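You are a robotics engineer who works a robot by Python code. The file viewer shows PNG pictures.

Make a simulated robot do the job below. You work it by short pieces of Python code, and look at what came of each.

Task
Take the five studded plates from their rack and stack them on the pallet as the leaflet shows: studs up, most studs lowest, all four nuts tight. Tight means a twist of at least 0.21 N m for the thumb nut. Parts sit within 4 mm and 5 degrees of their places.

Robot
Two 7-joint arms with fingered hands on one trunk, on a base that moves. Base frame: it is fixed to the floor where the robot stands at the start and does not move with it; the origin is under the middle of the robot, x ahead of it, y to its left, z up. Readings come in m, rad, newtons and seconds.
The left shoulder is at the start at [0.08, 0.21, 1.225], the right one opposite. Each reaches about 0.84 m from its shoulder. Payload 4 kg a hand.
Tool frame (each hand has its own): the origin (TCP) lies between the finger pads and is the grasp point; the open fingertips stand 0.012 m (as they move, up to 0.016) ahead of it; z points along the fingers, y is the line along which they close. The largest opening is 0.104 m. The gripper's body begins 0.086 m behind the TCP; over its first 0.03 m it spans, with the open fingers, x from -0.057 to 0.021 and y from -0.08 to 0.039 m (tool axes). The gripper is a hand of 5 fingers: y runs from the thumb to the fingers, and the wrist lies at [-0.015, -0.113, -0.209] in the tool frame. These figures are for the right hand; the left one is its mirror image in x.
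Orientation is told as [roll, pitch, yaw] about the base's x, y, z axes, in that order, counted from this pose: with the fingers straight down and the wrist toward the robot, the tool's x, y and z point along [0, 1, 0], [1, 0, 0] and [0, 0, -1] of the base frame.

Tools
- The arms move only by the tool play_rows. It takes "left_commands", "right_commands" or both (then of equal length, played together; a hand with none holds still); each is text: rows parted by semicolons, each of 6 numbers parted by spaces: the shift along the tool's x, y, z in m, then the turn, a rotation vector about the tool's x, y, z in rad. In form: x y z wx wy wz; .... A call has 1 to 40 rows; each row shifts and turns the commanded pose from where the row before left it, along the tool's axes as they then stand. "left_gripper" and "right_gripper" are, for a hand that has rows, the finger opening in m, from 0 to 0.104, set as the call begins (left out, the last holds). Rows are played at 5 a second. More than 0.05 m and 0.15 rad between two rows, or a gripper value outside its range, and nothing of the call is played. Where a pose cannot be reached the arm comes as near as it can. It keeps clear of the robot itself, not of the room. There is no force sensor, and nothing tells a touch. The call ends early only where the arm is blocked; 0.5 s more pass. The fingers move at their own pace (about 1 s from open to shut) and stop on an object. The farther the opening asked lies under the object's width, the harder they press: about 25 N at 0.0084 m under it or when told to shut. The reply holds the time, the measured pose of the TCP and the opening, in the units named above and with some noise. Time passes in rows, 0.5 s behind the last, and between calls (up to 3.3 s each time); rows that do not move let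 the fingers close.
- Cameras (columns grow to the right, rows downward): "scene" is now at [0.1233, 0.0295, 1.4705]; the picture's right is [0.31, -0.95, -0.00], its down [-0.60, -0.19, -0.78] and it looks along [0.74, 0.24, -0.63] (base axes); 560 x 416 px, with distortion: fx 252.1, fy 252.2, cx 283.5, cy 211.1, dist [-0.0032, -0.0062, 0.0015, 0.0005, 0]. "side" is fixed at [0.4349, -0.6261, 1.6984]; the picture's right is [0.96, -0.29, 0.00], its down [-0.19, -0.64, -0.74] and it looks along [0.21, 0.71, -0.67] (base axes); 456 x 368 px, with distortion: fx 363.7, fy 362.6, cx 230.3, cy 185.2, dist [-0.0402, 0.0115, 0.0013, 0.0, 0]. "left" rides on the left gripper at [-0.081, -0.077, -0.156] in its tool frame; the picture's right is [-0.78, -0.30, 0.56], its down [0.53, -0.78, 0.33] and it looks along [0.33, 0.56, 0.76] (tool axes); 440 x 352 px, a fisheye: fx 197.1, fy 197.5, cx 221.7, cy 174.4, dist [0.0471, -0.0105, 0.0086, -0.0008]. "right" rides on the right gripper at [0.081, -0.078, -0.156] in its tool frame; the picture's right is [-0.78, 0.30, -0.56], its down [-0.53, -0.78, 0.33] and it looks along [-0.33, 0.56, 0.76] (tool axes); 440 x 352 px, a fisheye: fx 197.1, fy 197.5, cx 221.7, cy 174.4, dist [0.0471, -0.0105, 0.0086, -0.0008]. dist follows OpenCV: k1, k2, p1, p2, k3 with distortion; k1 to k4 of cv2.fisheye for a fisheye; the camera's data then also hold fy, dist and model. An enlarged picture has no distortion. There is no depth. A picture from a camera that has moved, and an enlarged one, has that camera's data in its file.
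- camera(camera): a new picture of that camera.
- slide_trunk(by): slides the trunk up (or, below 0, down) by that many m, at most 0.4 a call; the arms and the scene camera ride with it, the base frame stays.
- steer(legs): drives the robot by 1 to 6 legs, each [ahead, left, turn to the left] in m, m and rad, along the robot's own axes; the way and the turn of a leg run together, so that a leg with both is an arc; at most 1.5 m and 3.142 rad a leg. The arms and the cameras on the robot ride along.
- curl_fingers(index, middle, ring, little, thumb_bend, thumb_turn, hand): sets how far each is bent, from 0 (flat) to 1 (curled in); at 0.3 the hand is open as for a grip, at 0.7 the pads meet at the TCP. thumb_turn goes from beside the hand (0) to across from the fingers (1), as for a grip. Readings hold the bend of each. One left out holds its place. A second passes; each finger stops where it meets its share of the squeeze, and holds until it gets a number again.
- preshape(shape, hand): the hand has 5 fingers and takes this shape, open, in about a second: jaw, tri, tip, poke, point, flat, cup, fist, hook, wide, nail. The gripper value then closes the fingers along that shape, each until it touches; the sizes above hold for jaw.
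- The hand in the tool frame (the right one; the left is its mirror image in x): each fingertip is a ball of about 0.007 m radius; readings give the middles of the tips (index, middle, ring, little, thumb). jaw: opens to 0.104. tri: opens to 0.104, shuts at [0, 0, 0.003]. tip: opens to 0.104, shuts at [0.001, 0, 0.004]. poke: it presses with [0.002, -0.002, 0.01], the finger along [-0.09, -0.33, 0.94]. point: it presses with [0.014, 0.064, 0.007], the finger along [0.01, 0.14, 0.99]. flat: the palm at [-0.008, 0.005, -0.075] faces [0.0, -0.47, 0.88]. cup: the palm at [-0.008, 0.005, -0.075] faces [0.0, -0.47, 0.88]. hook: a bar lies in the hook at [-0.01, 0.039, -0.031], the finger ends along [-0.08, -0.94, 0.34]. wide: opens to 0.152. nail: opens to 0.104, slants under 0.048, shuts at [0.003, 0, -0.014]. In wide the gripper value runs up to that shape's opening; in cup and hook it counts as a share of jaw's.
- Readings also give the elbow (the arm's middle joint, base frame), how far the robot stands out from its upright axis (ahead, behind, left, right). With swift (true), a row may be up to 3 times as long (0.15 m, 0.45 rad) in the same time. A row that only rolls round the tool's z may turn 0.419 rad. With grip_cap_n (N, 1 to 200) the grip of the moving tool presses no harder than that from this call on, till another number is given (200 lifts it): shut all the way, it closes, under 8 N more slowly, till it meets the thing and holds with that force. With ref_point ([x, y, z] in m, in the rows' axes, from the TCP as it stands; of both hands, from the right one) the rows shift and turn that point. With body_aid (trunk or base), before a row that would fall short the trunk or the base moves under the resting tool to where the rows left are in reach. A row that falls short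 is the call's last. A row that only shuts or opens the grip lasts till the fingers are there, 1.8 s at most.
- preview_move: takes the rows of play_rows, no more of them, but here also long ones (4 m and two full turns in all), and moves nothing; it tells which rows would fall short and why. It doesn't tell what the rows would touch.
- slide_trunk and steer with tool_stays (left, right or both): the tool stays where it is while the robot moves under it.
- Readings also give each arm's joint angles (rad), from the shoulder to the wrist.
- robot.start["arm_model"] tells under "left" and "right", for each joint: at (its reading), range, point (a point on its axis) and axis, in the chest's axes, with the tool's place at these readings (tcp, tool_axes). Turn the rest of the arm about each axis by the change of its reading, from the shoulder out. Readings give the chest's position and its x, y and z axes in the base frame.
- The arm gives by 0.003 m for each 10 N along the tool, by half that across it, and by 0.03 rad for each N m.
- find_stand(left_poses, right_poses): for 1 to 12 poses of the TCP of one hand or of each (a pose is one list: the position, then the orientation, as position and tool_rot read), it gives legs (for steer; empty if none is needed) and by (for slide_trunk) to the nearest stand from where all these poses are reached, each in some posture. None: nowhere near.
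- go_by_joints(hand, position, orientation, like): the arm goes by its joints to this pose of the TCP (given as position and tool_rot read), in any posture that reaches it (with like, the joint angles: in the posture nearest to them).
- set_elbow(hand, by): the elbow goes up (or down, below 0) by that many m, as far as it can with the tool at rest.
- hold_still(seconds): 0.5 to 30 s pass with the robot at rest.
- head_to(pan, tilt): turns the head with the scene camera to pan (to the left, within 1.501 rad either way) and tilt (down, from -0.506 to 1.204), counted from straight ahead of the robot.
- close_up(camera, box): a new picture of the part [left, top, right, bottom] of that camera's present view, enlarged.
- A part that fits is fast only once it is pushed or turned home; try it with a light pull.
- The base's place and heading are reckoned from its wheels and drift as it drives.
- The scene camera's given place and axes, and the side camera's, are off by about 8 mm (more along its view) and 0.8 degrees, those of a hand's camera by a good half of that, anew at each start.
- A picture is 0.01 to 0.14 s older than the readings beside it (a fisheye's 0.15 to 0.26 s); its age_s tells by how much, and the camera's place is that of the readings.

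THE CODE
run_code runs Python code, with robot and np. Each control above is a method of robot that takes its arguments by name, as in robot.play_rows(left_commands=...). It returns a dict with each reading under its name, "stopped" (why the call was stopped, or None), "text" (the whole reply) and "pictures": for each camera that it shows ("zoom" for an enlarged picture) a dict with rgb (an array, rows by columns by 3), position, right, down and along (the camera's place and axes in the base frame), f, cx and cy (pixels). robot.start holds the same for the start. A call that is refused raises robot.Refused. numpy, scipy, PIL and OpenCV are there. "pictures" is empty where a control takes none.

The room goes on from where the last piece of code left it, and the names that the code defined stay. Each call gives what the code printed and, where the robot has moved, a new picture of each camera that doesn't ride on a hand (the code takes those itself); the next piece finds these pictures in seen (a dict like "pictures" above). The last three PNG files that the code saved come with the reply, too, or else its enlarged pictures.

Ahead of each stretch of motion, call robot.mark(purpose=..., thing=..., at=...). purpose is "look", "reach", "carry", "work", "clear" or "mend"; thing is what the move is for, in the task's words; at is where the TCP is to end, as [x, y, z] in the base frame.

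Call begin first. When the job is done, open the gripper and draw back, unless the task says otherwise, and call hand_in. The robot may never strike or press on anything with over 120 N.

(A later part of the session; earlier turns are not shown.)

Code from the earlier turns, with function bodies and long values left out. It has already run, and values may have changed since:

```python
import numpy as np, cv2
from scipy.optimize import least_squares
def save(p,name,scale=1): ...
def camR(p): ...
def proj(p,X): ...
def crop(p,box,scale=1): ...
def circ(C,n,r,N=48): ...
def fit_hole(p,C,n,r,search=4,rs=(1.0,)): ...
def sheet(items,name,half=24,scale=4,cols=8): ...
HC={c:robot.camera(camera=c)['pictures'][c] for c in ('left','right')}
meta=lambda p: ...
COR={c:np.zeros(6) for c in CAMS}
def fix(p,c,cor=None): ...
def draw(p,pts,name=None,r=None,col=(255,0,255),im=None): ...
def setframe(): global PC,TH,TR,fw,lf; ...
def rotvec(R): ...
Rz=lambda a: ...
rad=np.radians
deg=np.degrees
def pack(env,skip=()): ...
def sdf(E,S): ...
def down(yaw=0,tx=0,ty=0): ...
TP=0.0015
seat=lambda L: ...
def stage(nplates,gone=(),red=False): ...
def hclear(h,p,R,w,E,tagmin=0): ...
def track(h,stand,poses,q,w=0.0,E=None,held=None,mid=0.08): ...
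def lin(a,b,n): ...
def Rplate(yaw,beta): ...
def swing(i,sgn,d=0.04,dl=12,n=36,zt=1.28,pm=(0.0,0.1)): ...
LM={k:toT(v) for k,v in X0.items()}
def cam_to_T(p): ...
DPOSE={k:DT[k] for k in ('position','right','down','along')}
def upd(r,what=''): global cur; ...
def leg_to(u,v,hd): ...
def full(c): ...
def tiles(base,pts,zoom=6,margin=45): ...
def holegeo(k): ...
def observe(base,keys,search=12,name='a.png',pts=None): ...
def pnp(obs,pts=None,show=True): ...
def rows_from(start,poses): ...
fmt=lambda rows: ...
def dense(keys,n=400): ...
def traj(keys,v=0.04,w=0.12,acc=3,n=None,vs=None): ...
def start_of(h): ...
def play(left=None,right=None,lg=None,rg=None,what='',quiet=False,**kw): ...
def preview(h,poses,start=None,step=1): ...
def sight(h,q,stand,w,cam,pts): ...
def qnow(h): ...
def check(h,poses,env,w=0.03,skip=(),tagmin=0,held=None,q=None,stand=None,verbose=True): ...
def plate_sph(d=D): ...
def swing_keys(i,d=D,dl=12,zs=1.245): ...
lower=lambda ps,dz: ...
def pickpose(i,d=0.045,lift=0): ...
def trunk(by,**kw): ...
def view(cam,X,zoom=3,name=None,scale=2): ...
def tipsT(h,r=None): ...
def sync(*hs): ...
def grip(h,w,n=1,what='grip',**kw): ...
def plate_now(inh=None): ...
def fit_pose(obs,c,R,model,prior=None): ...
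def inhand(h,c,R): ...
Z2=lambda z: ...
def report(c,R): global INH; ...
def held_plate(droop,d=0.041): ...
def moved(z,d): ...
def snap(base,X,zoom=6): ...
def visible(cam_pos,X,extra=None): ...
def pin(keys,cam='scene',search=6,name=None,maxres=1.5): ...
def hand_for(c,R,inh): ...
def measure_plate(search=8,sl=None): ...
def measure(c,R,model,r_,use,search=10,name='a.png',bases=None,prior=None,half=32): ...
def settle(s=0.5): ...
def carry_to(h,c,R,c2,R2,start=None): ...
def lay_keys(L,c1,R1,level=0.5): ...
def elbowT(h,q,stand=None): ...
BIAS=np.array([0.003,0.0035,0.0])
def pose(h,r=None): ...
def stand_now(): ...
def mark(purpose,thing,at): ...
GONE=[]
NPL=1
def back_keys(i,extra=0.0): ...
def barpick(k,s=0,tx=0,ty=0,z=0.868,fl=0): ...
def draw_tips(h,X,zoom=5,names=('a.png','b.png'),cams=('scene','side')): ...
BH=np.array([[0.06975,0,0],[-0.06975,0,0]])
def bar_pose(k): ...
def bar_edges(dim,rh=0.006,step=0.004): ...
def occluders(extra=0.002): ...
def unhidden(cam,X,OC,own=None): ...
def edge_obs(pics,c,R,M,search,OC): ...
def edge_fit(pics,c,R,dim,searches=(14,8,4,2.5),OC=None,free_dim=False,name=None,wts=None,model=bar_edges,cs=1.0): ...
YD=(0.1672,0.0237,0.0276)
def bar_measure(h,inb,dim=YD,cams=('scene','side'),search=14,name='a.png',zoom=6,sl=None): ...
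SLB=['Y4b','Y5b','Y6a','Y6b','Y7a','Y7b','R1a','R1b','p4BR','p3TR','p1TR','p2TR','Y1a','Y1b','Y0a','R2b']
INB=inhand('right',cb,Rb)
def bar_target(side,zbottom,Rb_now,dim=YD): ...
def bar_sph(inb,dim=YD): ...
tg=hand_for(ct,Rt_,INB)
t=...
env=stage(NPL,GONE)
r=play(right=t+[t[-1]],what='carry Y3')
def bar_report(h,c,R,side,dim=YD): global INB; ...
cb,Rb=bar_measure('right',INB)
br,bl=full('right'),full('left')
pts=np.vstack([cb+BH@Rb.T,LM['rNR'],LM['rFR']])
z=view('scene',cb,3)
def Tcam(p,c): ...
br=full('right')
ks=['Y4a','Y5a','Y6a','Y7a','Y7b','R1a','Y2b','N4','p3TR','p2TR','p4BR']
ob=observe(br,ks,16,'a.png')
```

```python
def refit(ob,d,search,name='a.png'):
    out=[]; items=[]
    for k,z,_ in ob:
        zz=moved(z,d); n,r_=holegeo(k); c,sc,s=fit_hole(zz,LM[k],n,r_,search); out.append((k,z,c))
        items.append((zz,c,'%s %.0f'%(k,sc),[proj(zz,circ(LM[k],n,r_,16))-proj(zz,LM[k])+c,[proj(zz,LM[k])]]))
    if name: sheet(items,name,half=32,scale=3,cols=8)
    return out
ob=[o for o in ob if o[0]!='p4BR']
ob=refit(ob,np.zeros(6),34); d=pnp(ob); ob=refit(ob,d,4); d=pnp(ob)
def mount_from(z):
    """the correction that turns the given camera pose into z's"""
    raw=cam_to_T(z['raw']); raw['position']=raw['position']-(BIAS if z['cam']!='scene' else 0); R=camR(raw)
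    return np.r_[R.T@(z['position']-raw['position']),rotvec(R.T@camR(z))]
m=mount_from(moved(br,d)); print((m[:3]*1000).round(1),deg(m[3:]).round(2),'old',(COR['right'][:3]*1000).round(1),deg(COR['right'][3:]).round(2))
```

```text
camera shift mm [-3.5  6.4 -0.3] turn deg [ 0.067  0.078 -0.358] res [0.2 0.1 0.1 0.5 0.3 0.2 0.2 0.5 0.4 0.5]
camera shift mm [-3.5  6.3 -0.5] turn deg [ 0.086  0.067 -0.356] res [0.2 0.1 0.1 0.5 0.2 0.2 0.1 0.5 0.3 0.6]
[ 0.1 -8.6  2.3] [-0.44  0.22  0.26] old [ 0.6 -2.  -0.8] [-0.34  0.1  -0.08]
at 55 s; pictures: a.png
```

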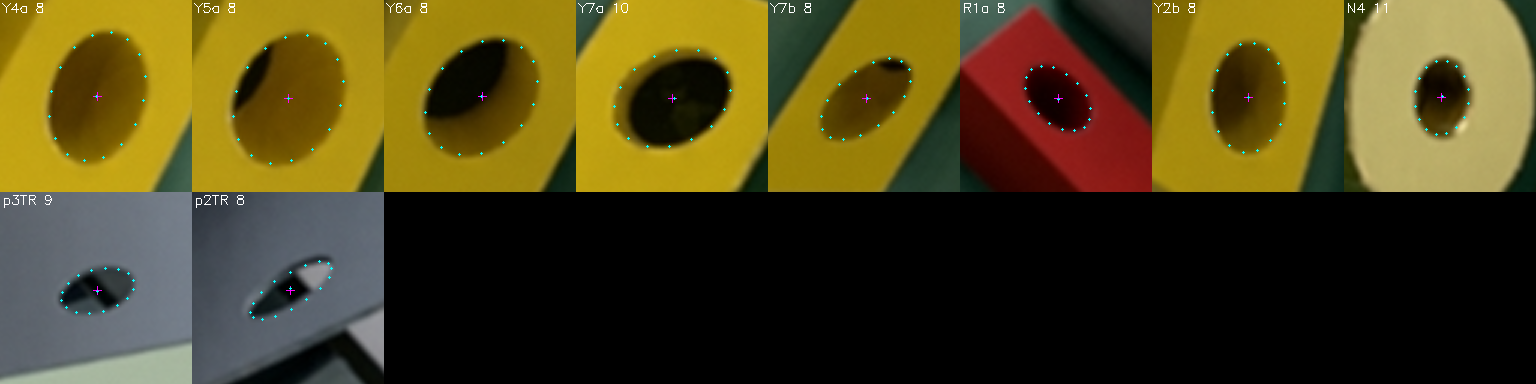

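```python
COR['right']=m.copy()
COR['left'][:3]+=camR(HC['left']).T@(TR@BIAS)
SLR=['Y4a','Y4b','Y5a','Y5b','Y6a','Y6b','Y7a','Y7b','R1a','R1b','Y2b','N4','N3','p3TR','p2TR','p1TR']
def pin(keys,cam='scene',search=6,name=None,show=False,extra=None):
    b=full(cam); b['pinned']=True; H,W=b['rgb'].shape[:2]
    keys=[k for k in keys if k in LM and k[:2] not in GONE]
    X=np.array([LM[k] for k in keys]); uv=proj(b,X); ok=unhidden(b['position'],X,occluders(0.006),cam)&(uv[:,0]>14)&(uv[:,0]<W-14)&(uv[:,1]>14)&(uv[:,1]<H-14)
    if cam!='scene': ok&=((X-b['position'])@b['along']/np.linalg.norm(X-b['position'],axis=1)>0.5)
    E=pack(stage(NPL,GONE),('table','wall','N','rail','pallet','studs','Y','R','leafback'))
    for i,k in enumerate(keys):
        S=np.c_[X[i]+np.linspace(0.03,0.9,200)[:,None]*(b['position']-X[i]),np.full(200,0.001)]
        if sdf(E,S).min()<0: ok[i]=False
    keys=[k for k,o in zip(keys,ok) if o]
    obs=observe(b,keys,search,None); d=pnp(obs,show=False); obs=refit(obs,d,3,name); d=pnp(obs,show=False)
    res=np.array([np.abs(proj(moved(z,d),LM[k])-c).max() for k,z,c in obs])
    good=[o for o,e in zip(obs,res) if e<1.2]
    if len(good)>=5: d=pnp(good,show=False)
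    print(cam,'pinned by %d of %d; shift mm'%(len(good),len(obs)),(d[:3]*1000).round(1),'deg',deg(d[3:]).round(2),[k for (k,_,_),e in zip(obs,res) if e>=1.2])
    pin.d=d; pin.n=len(good)
    return moved(b,d)
def bar_measure(h,inb,dim=YD,cams=('scene','right'),search=14,name='a.png'):
    p,Rt=pose(h); c,R=p+Rt@inb[0],Rt@inb[1]; pics=[]
    for cam in cams:
        base=pin(SLB) if cam=='scene' else pin(SLR,cam,10) if cam==h else full(cam)
        if cam==h: pics+=[snap(base,c+R@[s,0,-dim[2]/2],4) for s in(0.062,0.025,-0.025,-0.07)]
        else: pics+=[snap(base,c+R@[s,0,-dim[2]/2],6) for s in(0.055,-0.055)]
    sr=[search]
    while sr[-1]>3: sr.append(max(2.5,sr[-1]*0.55))
    c,R=edge_fit(pics,c,R,dim,searches=sr,OC=occluders(0.001),name=name); bar_measure.pics=pics
    return c,R
cb,Rb=bar_measure('right',INB,search=20); bar_report('right',cb,Rb,-1)
```

```text
scene pinned by 16 of 16; shift mm [ 0.6 -0.5 -0.6] deg [ 0.03 -0.01  0.04] []
right pinned by 12 of 12; shift mm [-0.   0.2  0.1] deg [-0.03 -0.   -0.01] []
edges [('scene', 55), ('scene', 59), ('right', 11), ('right', 18), ('right', 50), ('right', 1)] median px 0.26 sd mm [0.09 0.07 0.13] deg [0.19 0.13 0.07] 
in hand [-0.0097  0.0014 -0.0113] off deg [-0.68  0.3   1.69] hole mouths - tips mm [[1.1, 1.4, 7.8], [1.0, 5.5, 6.9]]
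at 55 s; pictures: a.png
```

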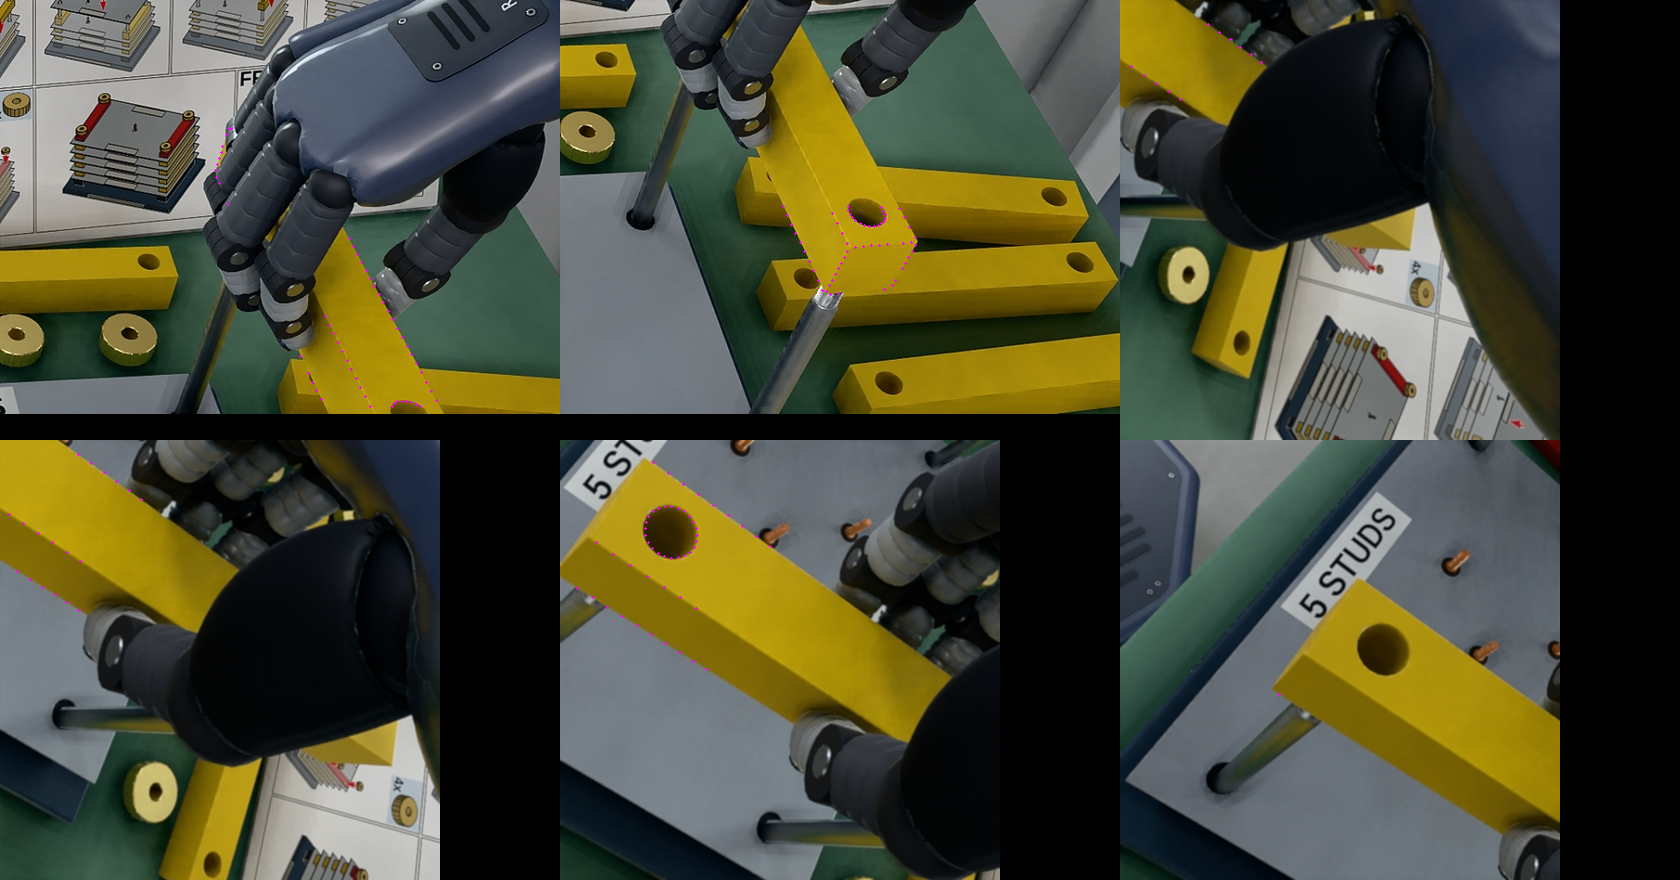

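```python
def outline(z,c,R,dim=YD,scale=2):
    q=crop(z,[0,0,z['rgb'].shape[1],z['rgb'].shape[0]],scale); P_,T_,N_=bar_edges(dim); X=c+P_@R.T; v=q['position']-X
    ok=np.einsum('nkj,nj->nk',N_@R.T,v).max(1)>0; im=q['rgb'].copy()
    for u in proj(q,X[ok]): cv2.circle(im,(int(round(u[0])),int(round(u[1]))),1,(255,0,255),-1)
    return im
pz=bar_measure.pics
save(outline(pz[2],cb,Rb),'a.png'); save(outline(pz[0],cb,Rb),'b.png')
```

```text
at 55 s; pictures: a.png, b.png
```

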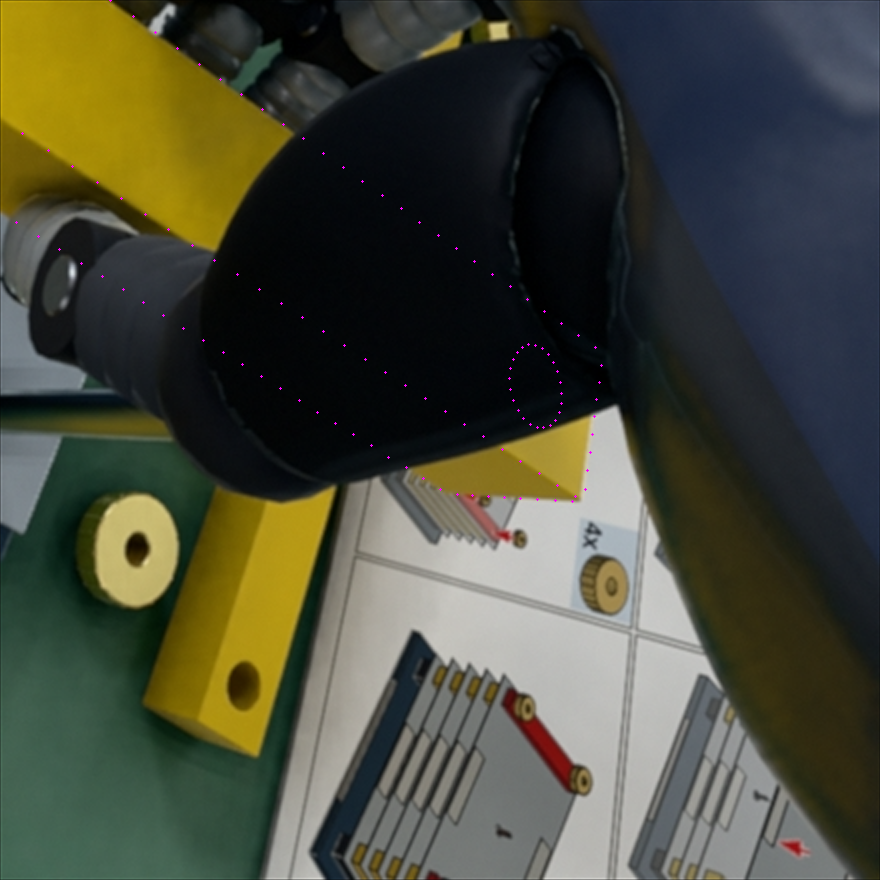

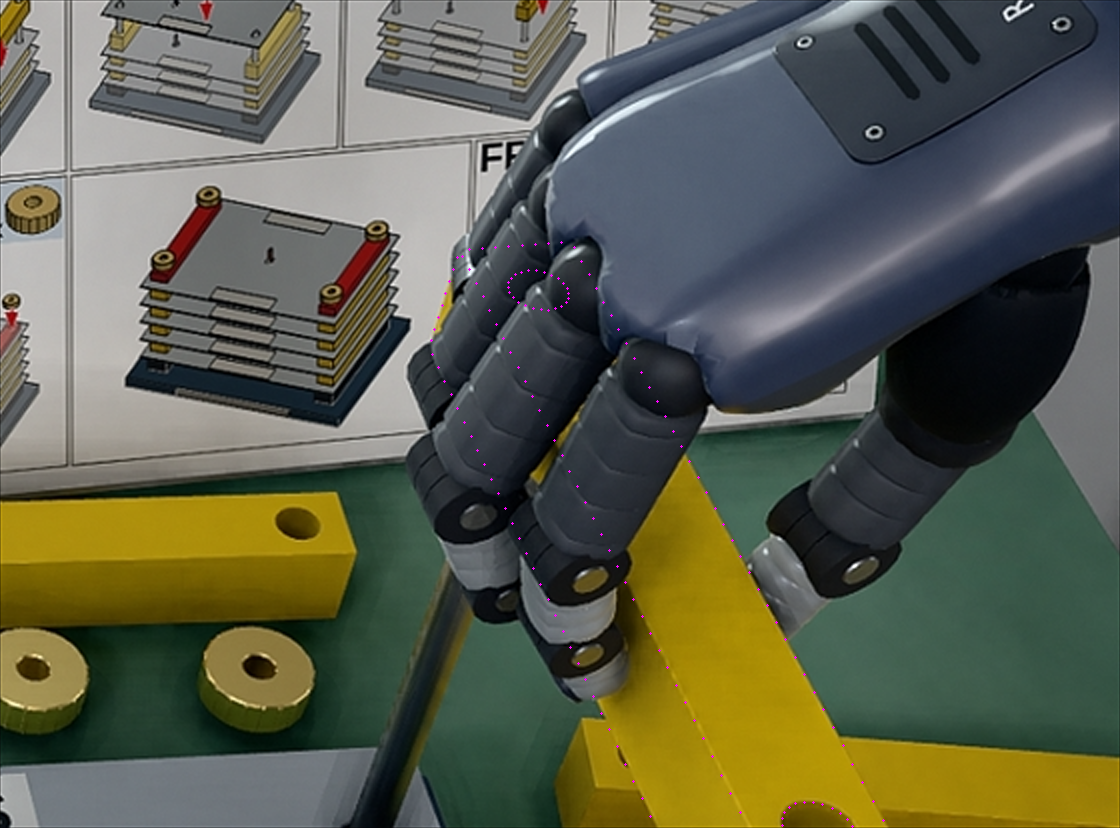

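```python
def bar_keys(h,cb,Rb,side,zs,dim=YD):
    return [carry_to(h,cb,Rb,*bar_target(side,z,Rb,dim)) for z in zs]
K=bar_keys('right',cb,Rb,-1,[1.051,1.034])
t=traj([start_of('right')]+K,v=0.006,w=0.018,acc=1.5); print(len(t))
r=play(right=t+[t[-1]],what='enter Y3')
cb,Rb=bar_measure('right',INB,search=10); bar_report('right',cb,Rb,-1)
```

```text
7
enter Y3 right t 56.9 at [-0.0105 -0.126   1.0509] off mm [-1.5  1.1 -1.2] deg [-0.43  0.14  0.09] grip 0.0197
scene pinned by 16 of 16; shift mm [ 0.9 -0.4 -0.5] deg [0.02 0.01 0.03] []
right pinned by 11 of 11; shift mm [ 1.6 -0.9  0.7] deg [-0.03 -0.08  0.32] []
edges [('scene', 36), ('scene', 72), ('right', 18), ('right', 17), ('right', 52), ('right', 1)] median px 0.29 sd mm [0.09 0.06 0.14] deg [0.18 0.15 0.06] 
in hand [-0.011   0.0006 -0.0103] off deg [-0.33 -0.52 -0.3 ] hole mouths - tips mm [[1.2, 0.5, -13.7], [1.1, -0.3, -12.5]]
at 57 s; pictures: scene, side, a.png
```

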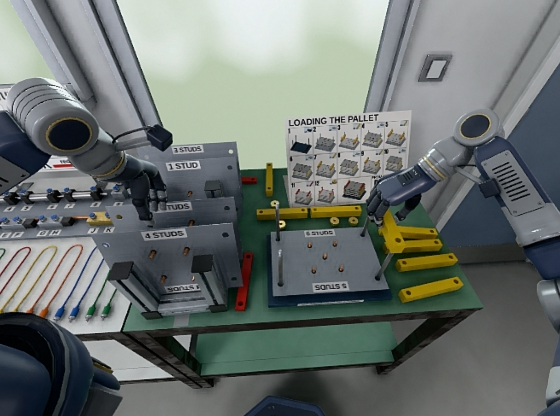

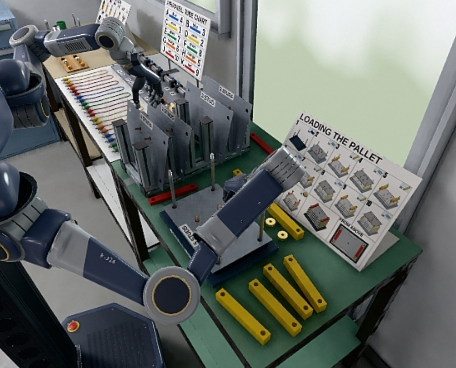

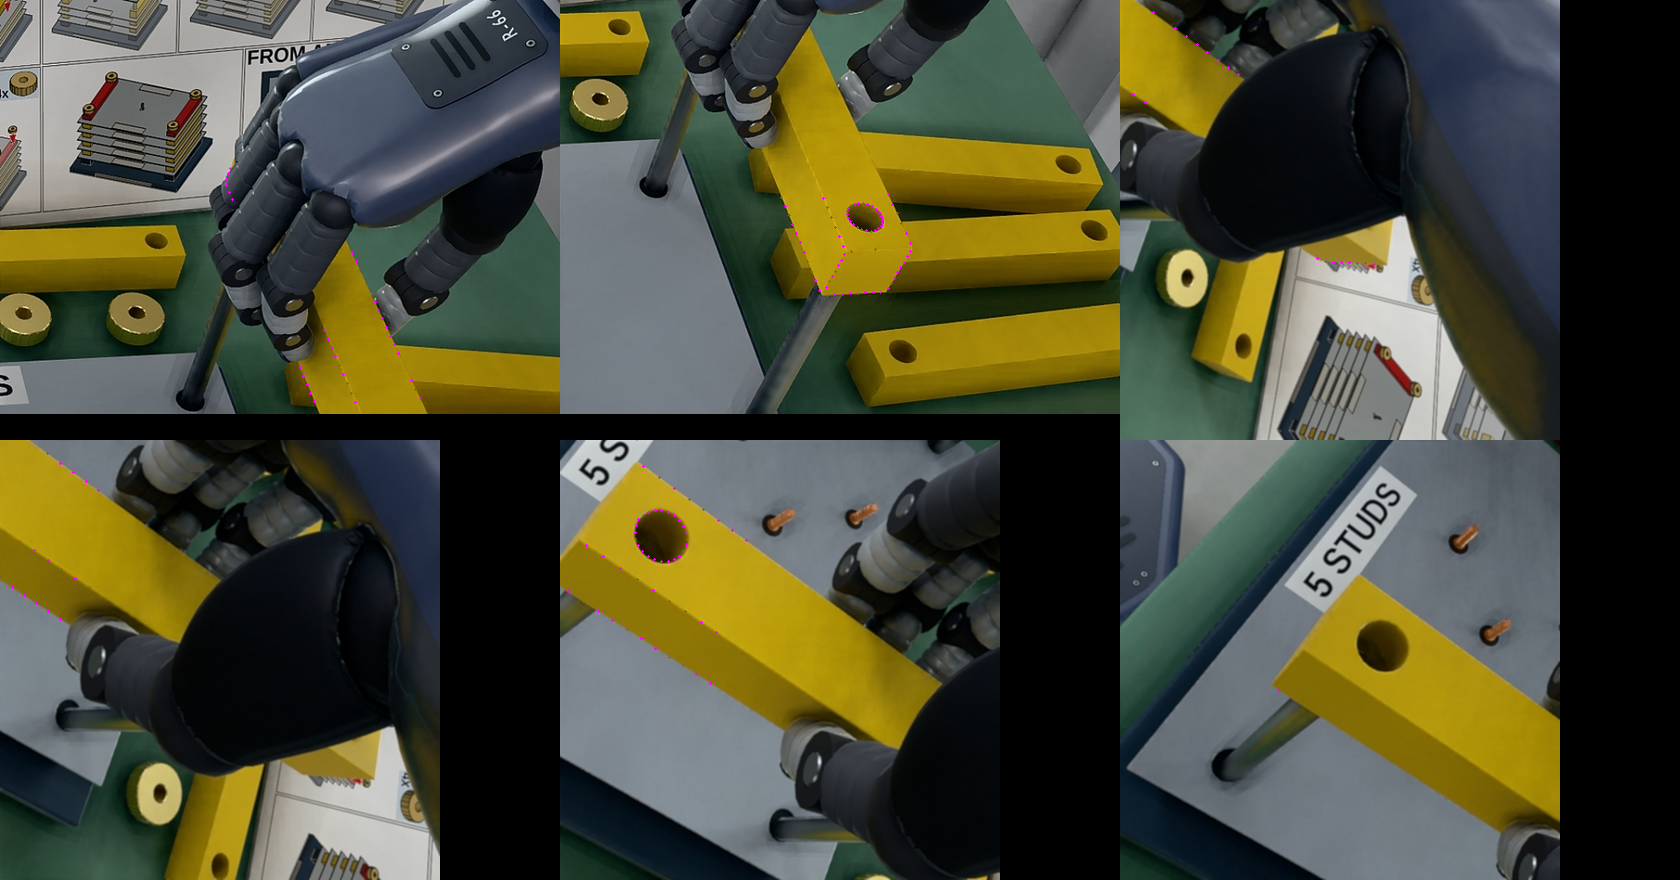

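```python
TOP=0.9003
K=bar_keys('right',cb,Rb,-1,[1.024,TOP+0.02,TOP+0.001])
t=traj([start_of('right')]+K,v=0.02,acc=3,vs=[0.006,0.02,0.008]); print(len(t))
Q,best=check('right',t,env,0.02)
assert min(v[0] for k,v in best.items() if k>0)>0.006
r=play(right=t,what='lower Y3')
save(Z2(view('scene',np.array([0,-0.124,0.93]),4)),'b.png')
cb,Rb=bar_measure('right',INB,search=12); bar_report('right',cb,Rb,-1); print(cb)
```

```text
12
right 12 rows; ik err 0.0000 at 0; joint margin 0.24 at 0; self 0.295; {0: (0.009, 'stack', 11), 1: (0.019, 'rodFR', 7), 2: (0.044, 'rodFR', 10), 3: (0.08, 'rodNR', 11), 4: (0.099, 'rodFR', 11), 5: (0.212, 'rodNR', 11)}
lower Y3 right t 59.6 at [-0.0106 -0.1273  0.9159] off mm [-0.6  0.  -4. ] deg [-0.19 -0.23 -0.15] grip 0.0191
scene pinned by 16 of 16; shift mm [ 0.7 -0.5 -0.5] deg [0.02 0.01 0.03] []
right pinned by 7 of 8; shift mm [-0.8  1.   0.9] deg [ 0.04 -0.06  0.28] ['p1TR']
edges [('scene', 42), ('scene', 68), ('right', 10), ('right', 12), ('right', 36), ('right', 1)] median px 0.42 sd mm [0.1  0.11 0.18] deg [0.32 0.19 0.1 ] 
in hand [-0.0099  0.0016 -0.0136] off deg [0.77 0.54 0.37] hole mouths - tips mm [[-0.5, -0.3, -144.0], [-0.6, 0.6, -145.5]]
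[-8.06954498e-04 -1.25162076e-01  9.29544591e-01]
at 60 s; pictures: scene, side, b.png, a.png
```

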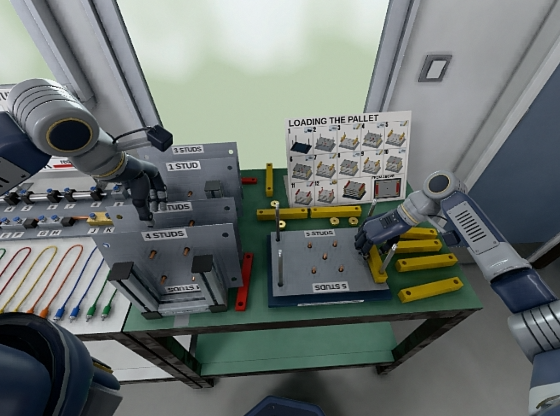

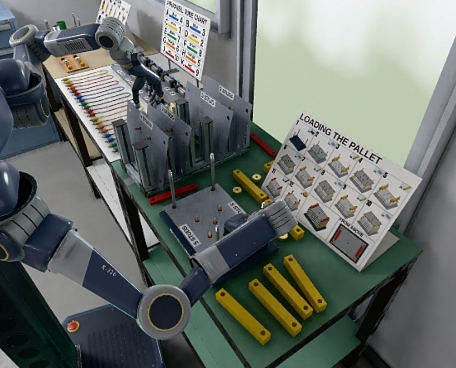

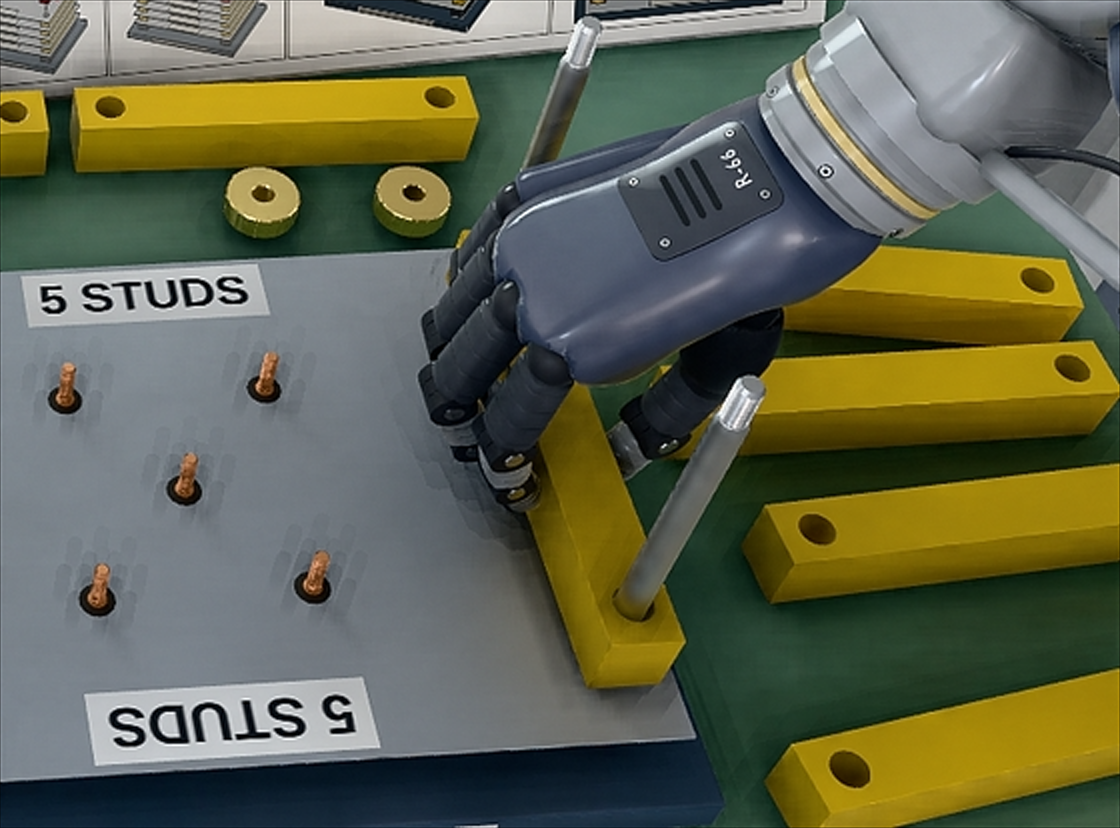

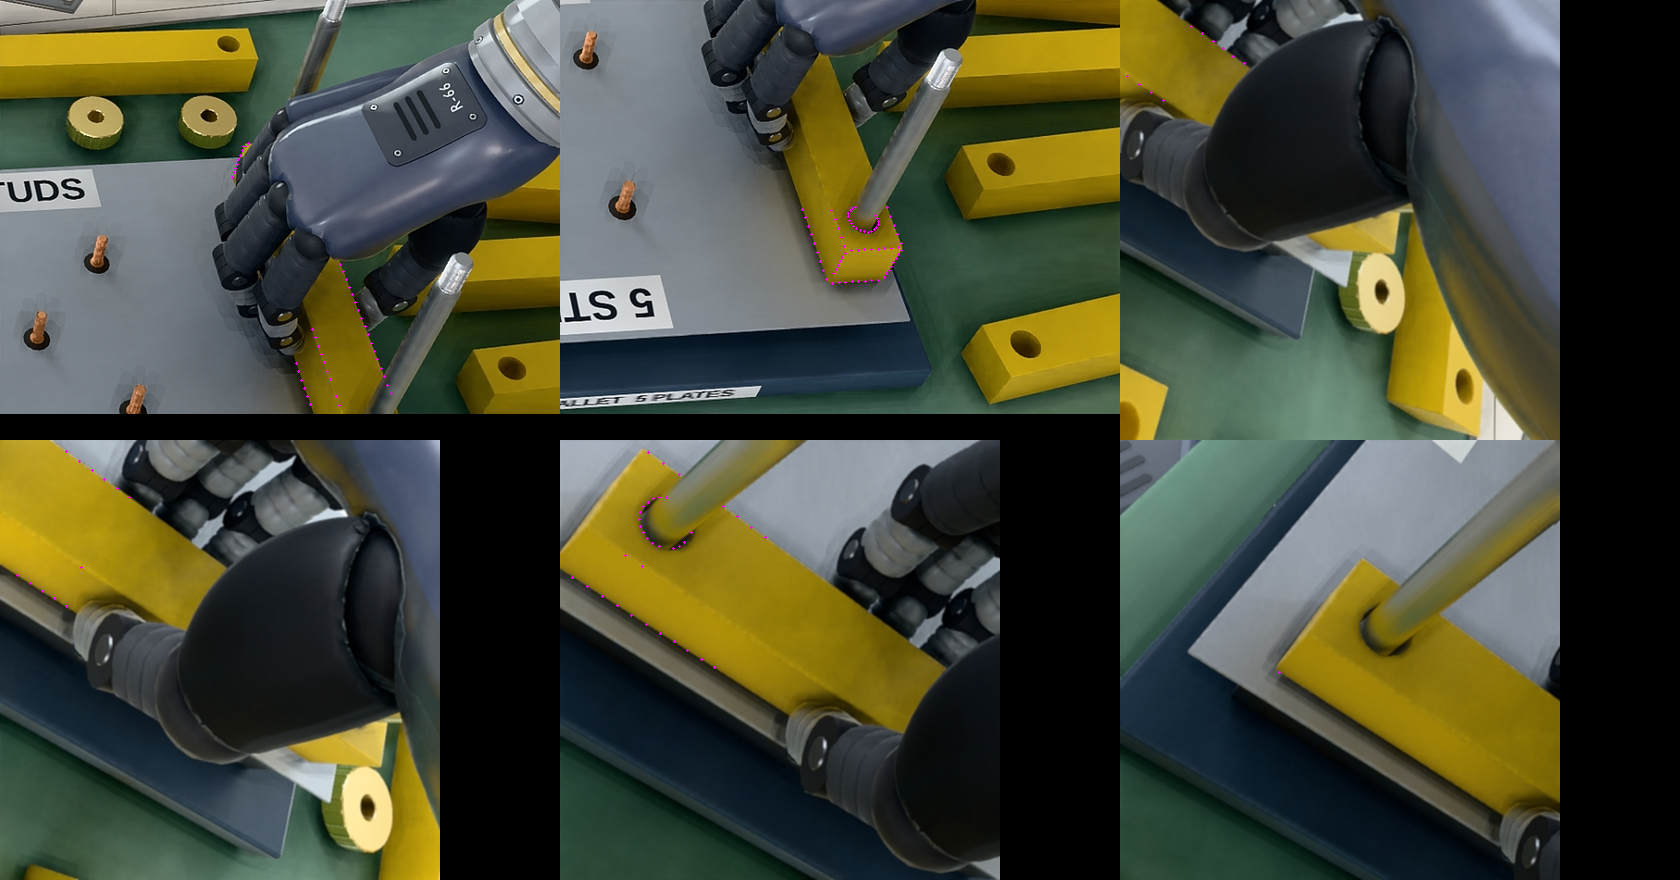

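```python
def add_spacer(env,side,L): env['sp%d%d'%(side,L)]=(np.array([0,side*0.1243,seat(L)+TP+0.014]),np.eye(3),np.array([0.084,0.012,0.014]))
def safe(best,lim=0.008,tags=(1,2,3,4,5,9)):
    bad={k:v for k,v in best.items() if k in tags and v[0]<lim}
    assert not bad,bad
def reachable(h,t,**kw):
    tx=preview(h,t,step=1 if len(t)<=40 else 2,**kw)['text']; assert tx.startswith('every'),tx[:400]
def leave_and_reach(g,mid,w=0.036,zup=1.075,stop=0.03):
    p,R=start_of('right')
    return [(p,R)]+traj([(p,R),(np.array([p[0],p[1],max(p[2]+0.03,1.03)]),R)]+mid+[(g[0]+[0,0,0.09],g[1]),(g[0]+[0,0,stop],g[1])],v=0.042,w=0.14)
sync('right')
g=barpick('Y4',-0.008,z=0.869)
mark('clear','yellow spacer',start_of('right')[0]+[0,0,0.12])
t=leave_and_reach(g,[(np.array([0.01,-0.19,1.07]),down(rad(66))),(np.array([0.07,-0.26,1.03]),down(rad(14)))])
Q,best=check('right',t,env,0.036); safe(best); reachable('right',t+[g]); print(len(t))
r=play(right=t[:7],rg=0.036,what='leave Y3') if False else None
```

```text
right 22 rows; ik err 0.0000 at 5; joint margin 0.29 at 5; self 0.282; {0: (0.005, 'stack', 0), 1: (0.02, 'rodFR', 0), 2: (0.045, 'rodFR', 1), 3: (0.044, 'rodFR', 21), 4: (0.093, 'rodNR', 0), 5: (0.201, 'rodNR', 0)}
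22
at 60 s; pictures: scene, side
```

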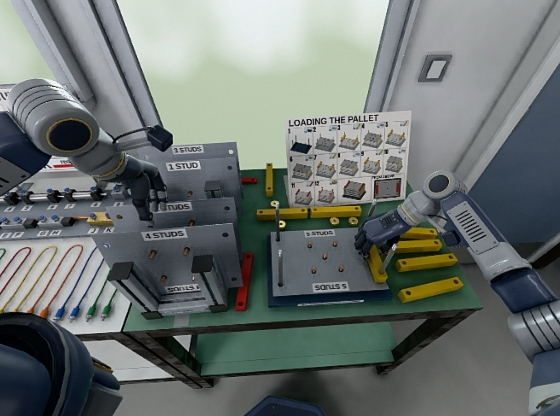

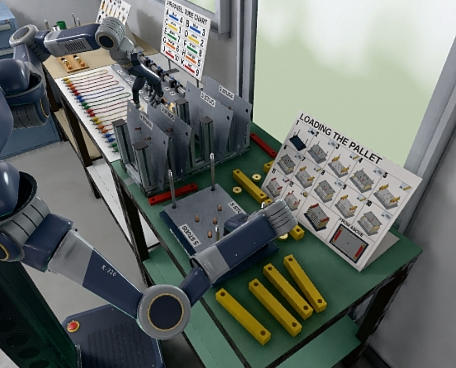

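```python
def release_bar(thing='yellow spacer',w=0.036,h='right',top=1.04):
    p,R=start_of(h); up=np.array([p[0],p[1],max(p[2]+0.035,top)])
    mark('clear',thing,up)
    t=[(p,R)]*2+traj([(p,R),(up,R)],v=0.035,acc=2.5)
    Q,best=check(h,t,env,w); safe(best,0.004)
    return play(**{h:t,('rg' if h=='right' else 'lg'):w},what='release')
def reach_bar(k,g,mid,w=0.036,thing='yellow spacer',stop=0.032,left=None,lg=None):
    mark('reach',thing,g[0])
    t=traj([start_of('right')]+mid+[(g[0]+[0,0,0.1],g[1]),(g[0]+[0,0,stop],g[1])],v=0.042,w=0.14)
    Q,best=check('right',t,env,w); safe(best); reachable('right',t+[g])
    return play(right=t,rg=w,what='to '+k)
def take_bar(k,g,w=0.036,shut=0.014,lim=0.002):
    global INB,env
    sync('right'); t=traj([start_of('right'),g],v=0.014,acc=1.5)
    Q,best=check('right',t,env,w); safe(best,0.004); safe(best,lim,(0,))
    play(right=t,what='down '+k); r=grip('right',shut)
    assert 0.017<r['right_grip_width']<0.025
    INB=inhand('right',*bar_pose(k)); dR=Rz(rad(4.3)); INB=(dR@INB[0],dR@INB[1]); GONE.append(k); env.pop(k)
release_bar(); add_spacer(env,-1,0)
reach_bar('Y4',g,[(np.array([0.015,-0.19,1.065]),down(rad(60))),(np.array([0.075,-0.26,1.02]),down(rad(8)))])
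take_bar('Y4',g)
save(full('right'),'a.png',2)
```

```text
right 9 rows; ik err 0.0000 at 8; joint margin 0.30 at 7; self 0.282; {0: (0.005, 'stack', 0), 1: (0.02, 'rodFR', 0), 2: (0.045, 'rodFR', 2), 3: (0.078, 'rodNR', 1), 4: (0.093, 'rodNR', 0), 5: (0.201, 'rodNR', 0)}
release right t 62.9 at [-0.0089 -0.1296  1.0412] off mm [ 1.7 -2.3  1.2] deg [ 0.01 -0.11 -0.  ] grip 0.0358
right 18 rows; ik err 0.0000 at 0; joint margin 0.25 at 0; self 0.296; {0: (0.015, 'Y4', 17), 1: (0.046, 'rodFR', 1), 2: (0.116, 'rodFR', 0), 3: (0.045, 'rodFR', 17), 4: (0.103, 'rodNR', 17), 5: (0.216, 'rodNR', 0)}
to Y4 right t 66.8 at [ 0.0966 -0.2739  0.9029] off mm [0.6 0.6 1.9] deg [-0.1   0.42  0.05] grip 0.0358
right 4 rows; ik err 0.0000 at 0; joint margin 1.00 at 3; self 0.277; {0: (0.006, 'Y4', 2), 1: (0.024, 'Y4', 3), 2: (0.088, 'Y5', 3), 3: (0.04, 'rodFR', 1), 4: (0.093, 'rodNR', 3), 5: (0.224, 'table', 3)}
down Y4 right t 67.8 at [ 0.0972 -0.2764  0.8696] off mm [ 1.2 -1.9  0.6] deg [-0.25 -0.13 -0.01] grip 0.0358
grip right t 69.7 at [ 0.0973 -0.2764  0.8701] off mm [ 1.3 -1.9  1.1] deg [-0.16 -0.26 -0.12] grip 0.0189
[0.62, 0.63, 0.64, 0.67, 0.62, 1.0] [[0.0056, 0.017, 0.004], [-0.0111, 0.0163, 0.004], [-0.0281, 0.0158, -0.0009], [-0.0416, 0.0141, -0.0122], [0.0006, -0.015, 0.0015]]
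at 70 s; pictures: scene, side, a.png
```

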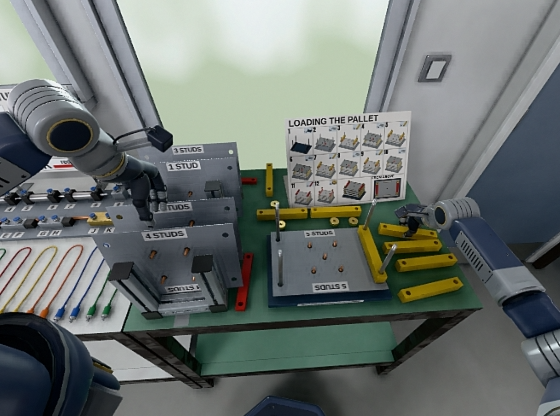

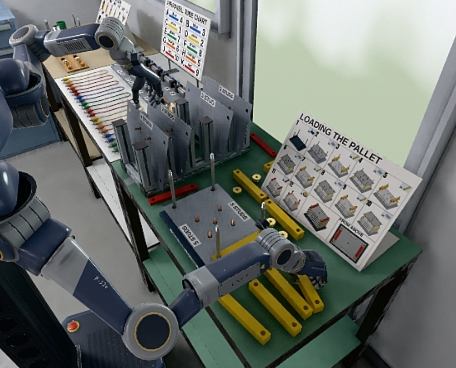

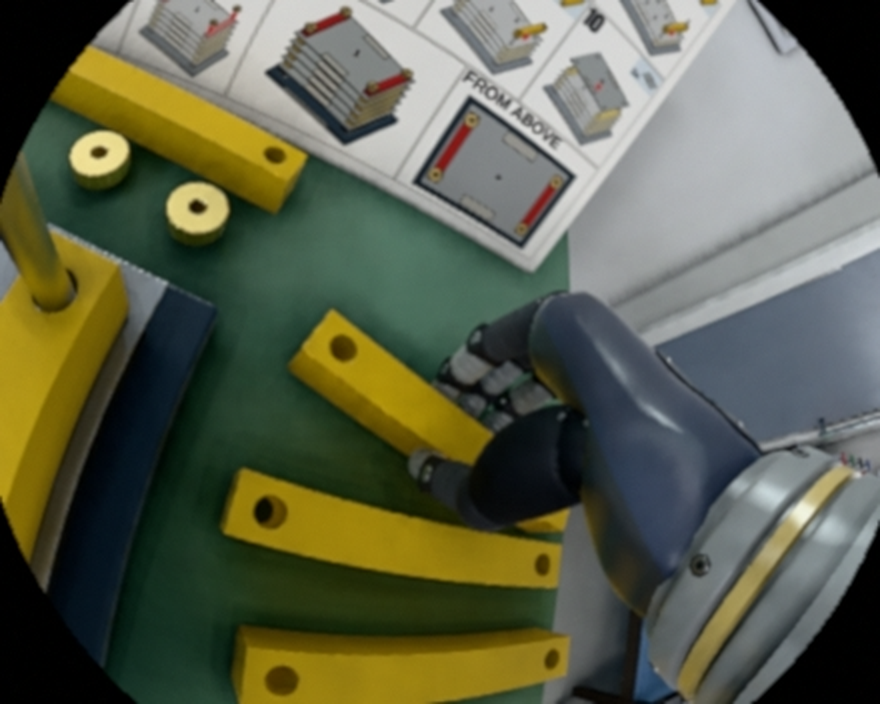

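```python
def carry_bar(side,mid,zseat,dim=YD,thing='yellow spacer',lift=0.05,go=True):
    p,R=start_of('right'); Rb=R@INB[1]
    ct,Rt_=bar_target(side,1.059,down(np.pi/2)@INB[1],dim); tg=hand_for(ct,Rt_,INB)
    t=traj([(p,R),(p+[0,0,lift],R)]+mid+[tg],v=0.042,w=0.135)
    Q,best=check('right',t[1:],env,0.02,held=bar_sph(INB,dim)); safe(best,0.006); reachable('right',t+[(tg[0]-[0,0,1.059-zseat],tg[1])])
    if not go: return t
    mark('carry',thing,tg[0]-[0,0,1.059-zseat])
    play(right=t+[t[-1]],what='carry')
carry_bar(1,[(np.array([0.07,-0.24,1.06]),down(rad(10))),(np.array([0.02,-0.06,1.105]),down(rad(55))),(np.array([-0.005,0.08,1.095]),down(rad(86)))],TOP)
cb,Rb=bar_measure('right',INB,cams=('scene','right','side'),search=22); bar_report('right',cb,Rb,1)
```

```text
right 18 rows; ik err 0.0000 at 15; joint margin 0.53 at 14; self 0.275; {0: (0.021, 'Y5', 0), 1: (0.054, 'Y5', 0), 2: (0.116, 'Y5', 0), 3: (0.043, 'rodFR', 0), 4: (0.101, 'rodNR', 0), 5: (0.122, 'rodNR', 17), 9: (0.01, 'Y5', 0)}
carry right t 74.3 at [-0.0067  0.1252  1.0754] off mm [ 0.3 -0.7 -2.5] deg [-0.06 -0.56 -0.06] grip 0.0188
scene pinned by 10 of 10; shift mm [ 0.7 -0.4 -0.7] deg [ 0.02 -0.01  0.03] []
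right pinned by 2 of 2; shift mm [-0.7 -4.4  4.3] deg [-0.02  0.25 -0.54] []
edges [('scene', 21), ('right', 28), ('right', 20), ('right', 45), ('right', 1), ('side', 13), ('side', 65)] median px 0.40 sd mm [0.12 0.1  0.19] deg [0.2  0.13 0.07] 
in hand [-0.007  -0.0028 -0.0102] off deg [ 0.32 -1.56 -1.05] hole mouths - tips mm [[1.8, -0.1, 9.7], [1.8, -2.7, 13.2]]
at 74 s; pictures: scene, side, a.png
```

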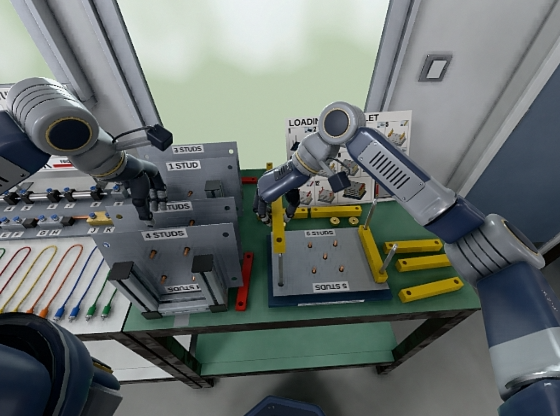

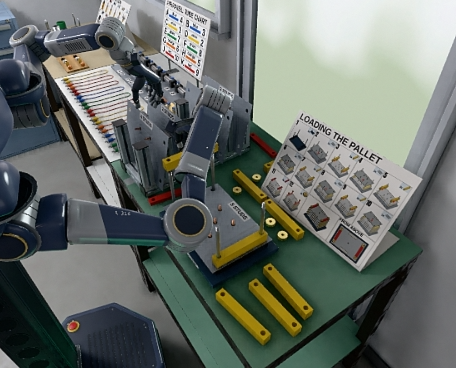

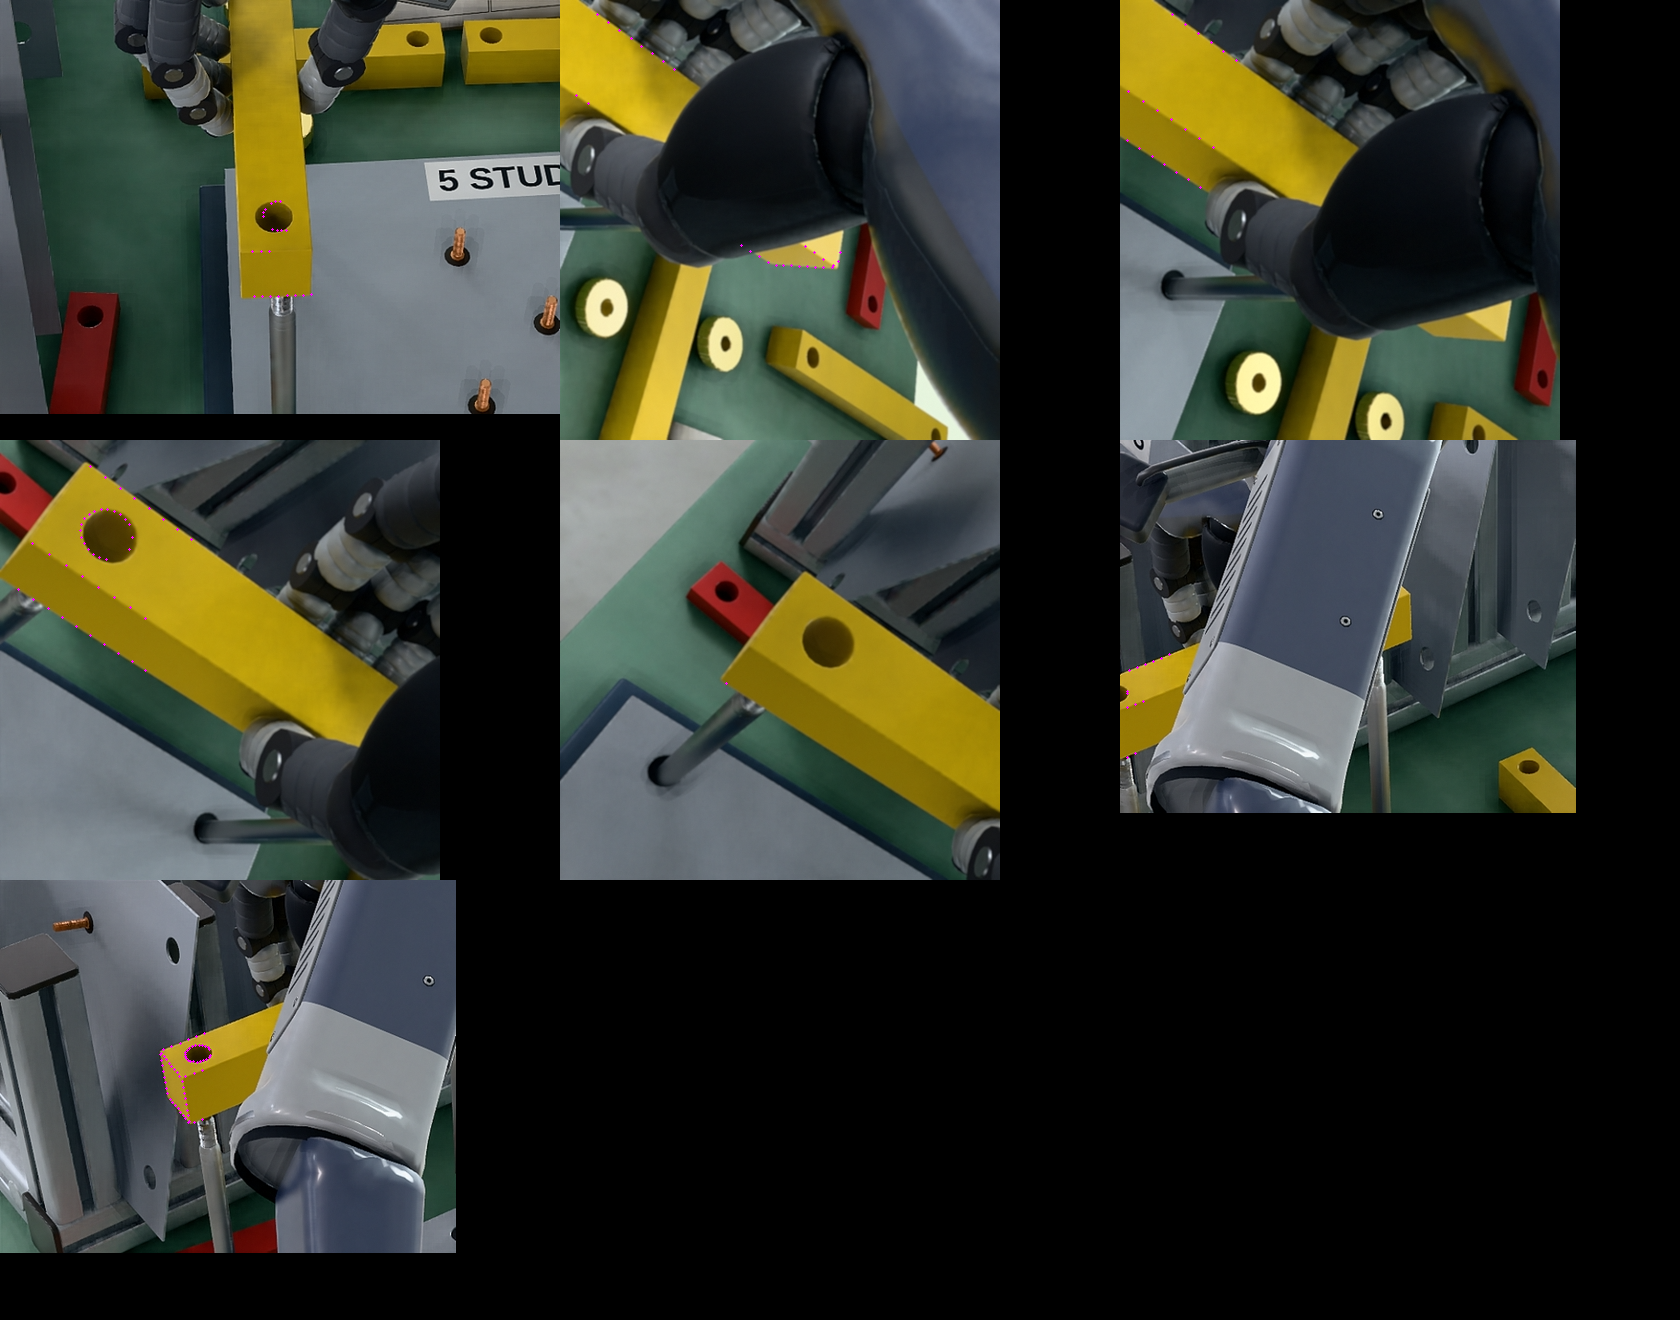

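```python
def pnp(obs,pts=None,show=True,prior=(0.003,0.012)):
    pts=pts or LM
    f=lambda d:np.concatenate([proj(moved(meta2(z),d),pts[k])-c for k,z,c in obs]+[0.4*d[:3]/prior[0],0.4*d[3:]/prior[1]])
    s=least_squares(f,np.zeros(6),loss='soft_l1',f_scale=0.5,x_scale=0.001)
    if show: print('camera shift mm',(s.x[:3]*1000).round(1),'turn deg',deg(s.x[3:]).round(3),'res',np.abs(s.fun[:-6]).reshape(-1,2).max(1).round(1))
    return s.x
meta2=lambda z:{k:v for k,v in z.items() if k not in('rgb','_g')}
SLR=['Y5a','Y5b','Y6a','Y6b','Y7a','Y7b','R1a','R1b','Y2b','Y2a','Y1a','Y1b','Y0a','Y0b','R2b','N1','N2','N4','N3','p3TR','p2TR','p1TR']
SLB=['Y5b','Y6a','Y6b','Y7a','Y7b','R1a','R1b','p4BR','p3TR','p1TR','p2TR','Y1a','Y1b','Y2a','Y2b','Y0a','R2b']
_occ=occluders
def bar_measure(h,inb,dim=YD,cams=('scene','right','side'),search=16,name='a.png',init=None):
    p,Rt=pose(h); c,R=init or (p+Rt@inb[0],Rt@inb[1]); pics=[]; OC=occluders(-0.001)
    for cam in cams:
        base=pin(SLB) if cam=='scene' else pin(SLR,cam,10) if cam==h else full(cam)
        if cam==h: pics+=[snap(base,c+R@[s,0,-dim[2]/2],3.3) for s in(0.055,-0.055)]
        else:
            for s in(0.055,-0.055):
                X=c+np.array([[x*np.sign(s),y,z] for x in(0.02,0.05,0.08) for y in(-0.012,0.012) for z in(0,-dim[2])])@R.T
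                if unhidden(base['position'],X,OC).sum()>=3: pics.append(snap(base,c+R@[s,0,-dim[2]/2],6))
    sr=[search,search]
    while sr[-1]>3: sr.append(max(2.5,sr[-1]*0.6))
    c,R=edge_fit(pics,c,R,dim,searches=sr,OC=OC,name=name); bar_measure.pics=pics
    return c,R
cb,Rb=bar_measure('right',INB,search=20); bar_report('right',cb,Rb,1)
```

```text
scene pinned by 12 of 12; shift mm [ 0.7 -0.3 -0.6] deg [ 0.02 -0.01  0.02] []
right pinned by 6 of 7; shift mm [ 0.7 -1.2 -0.1] deg [-0.13  0.02  0.38] ['R1b']
edges [('scene', 39), ('right', 39), ('right', 59), ('side', 81)] median px 0.32 sd mm [0.1  0.1  0.19] deg [0.24 0.14 0.07] 
in hand [-0.0083  0.0008 -0.0073] off deg [ 0.53 -0.74  0.26] hole mouths - tips mm [[2.5, 2.1, 7.8], [2.5, 2.8, 9.3]]
at 74 s; pictures: a.png
```

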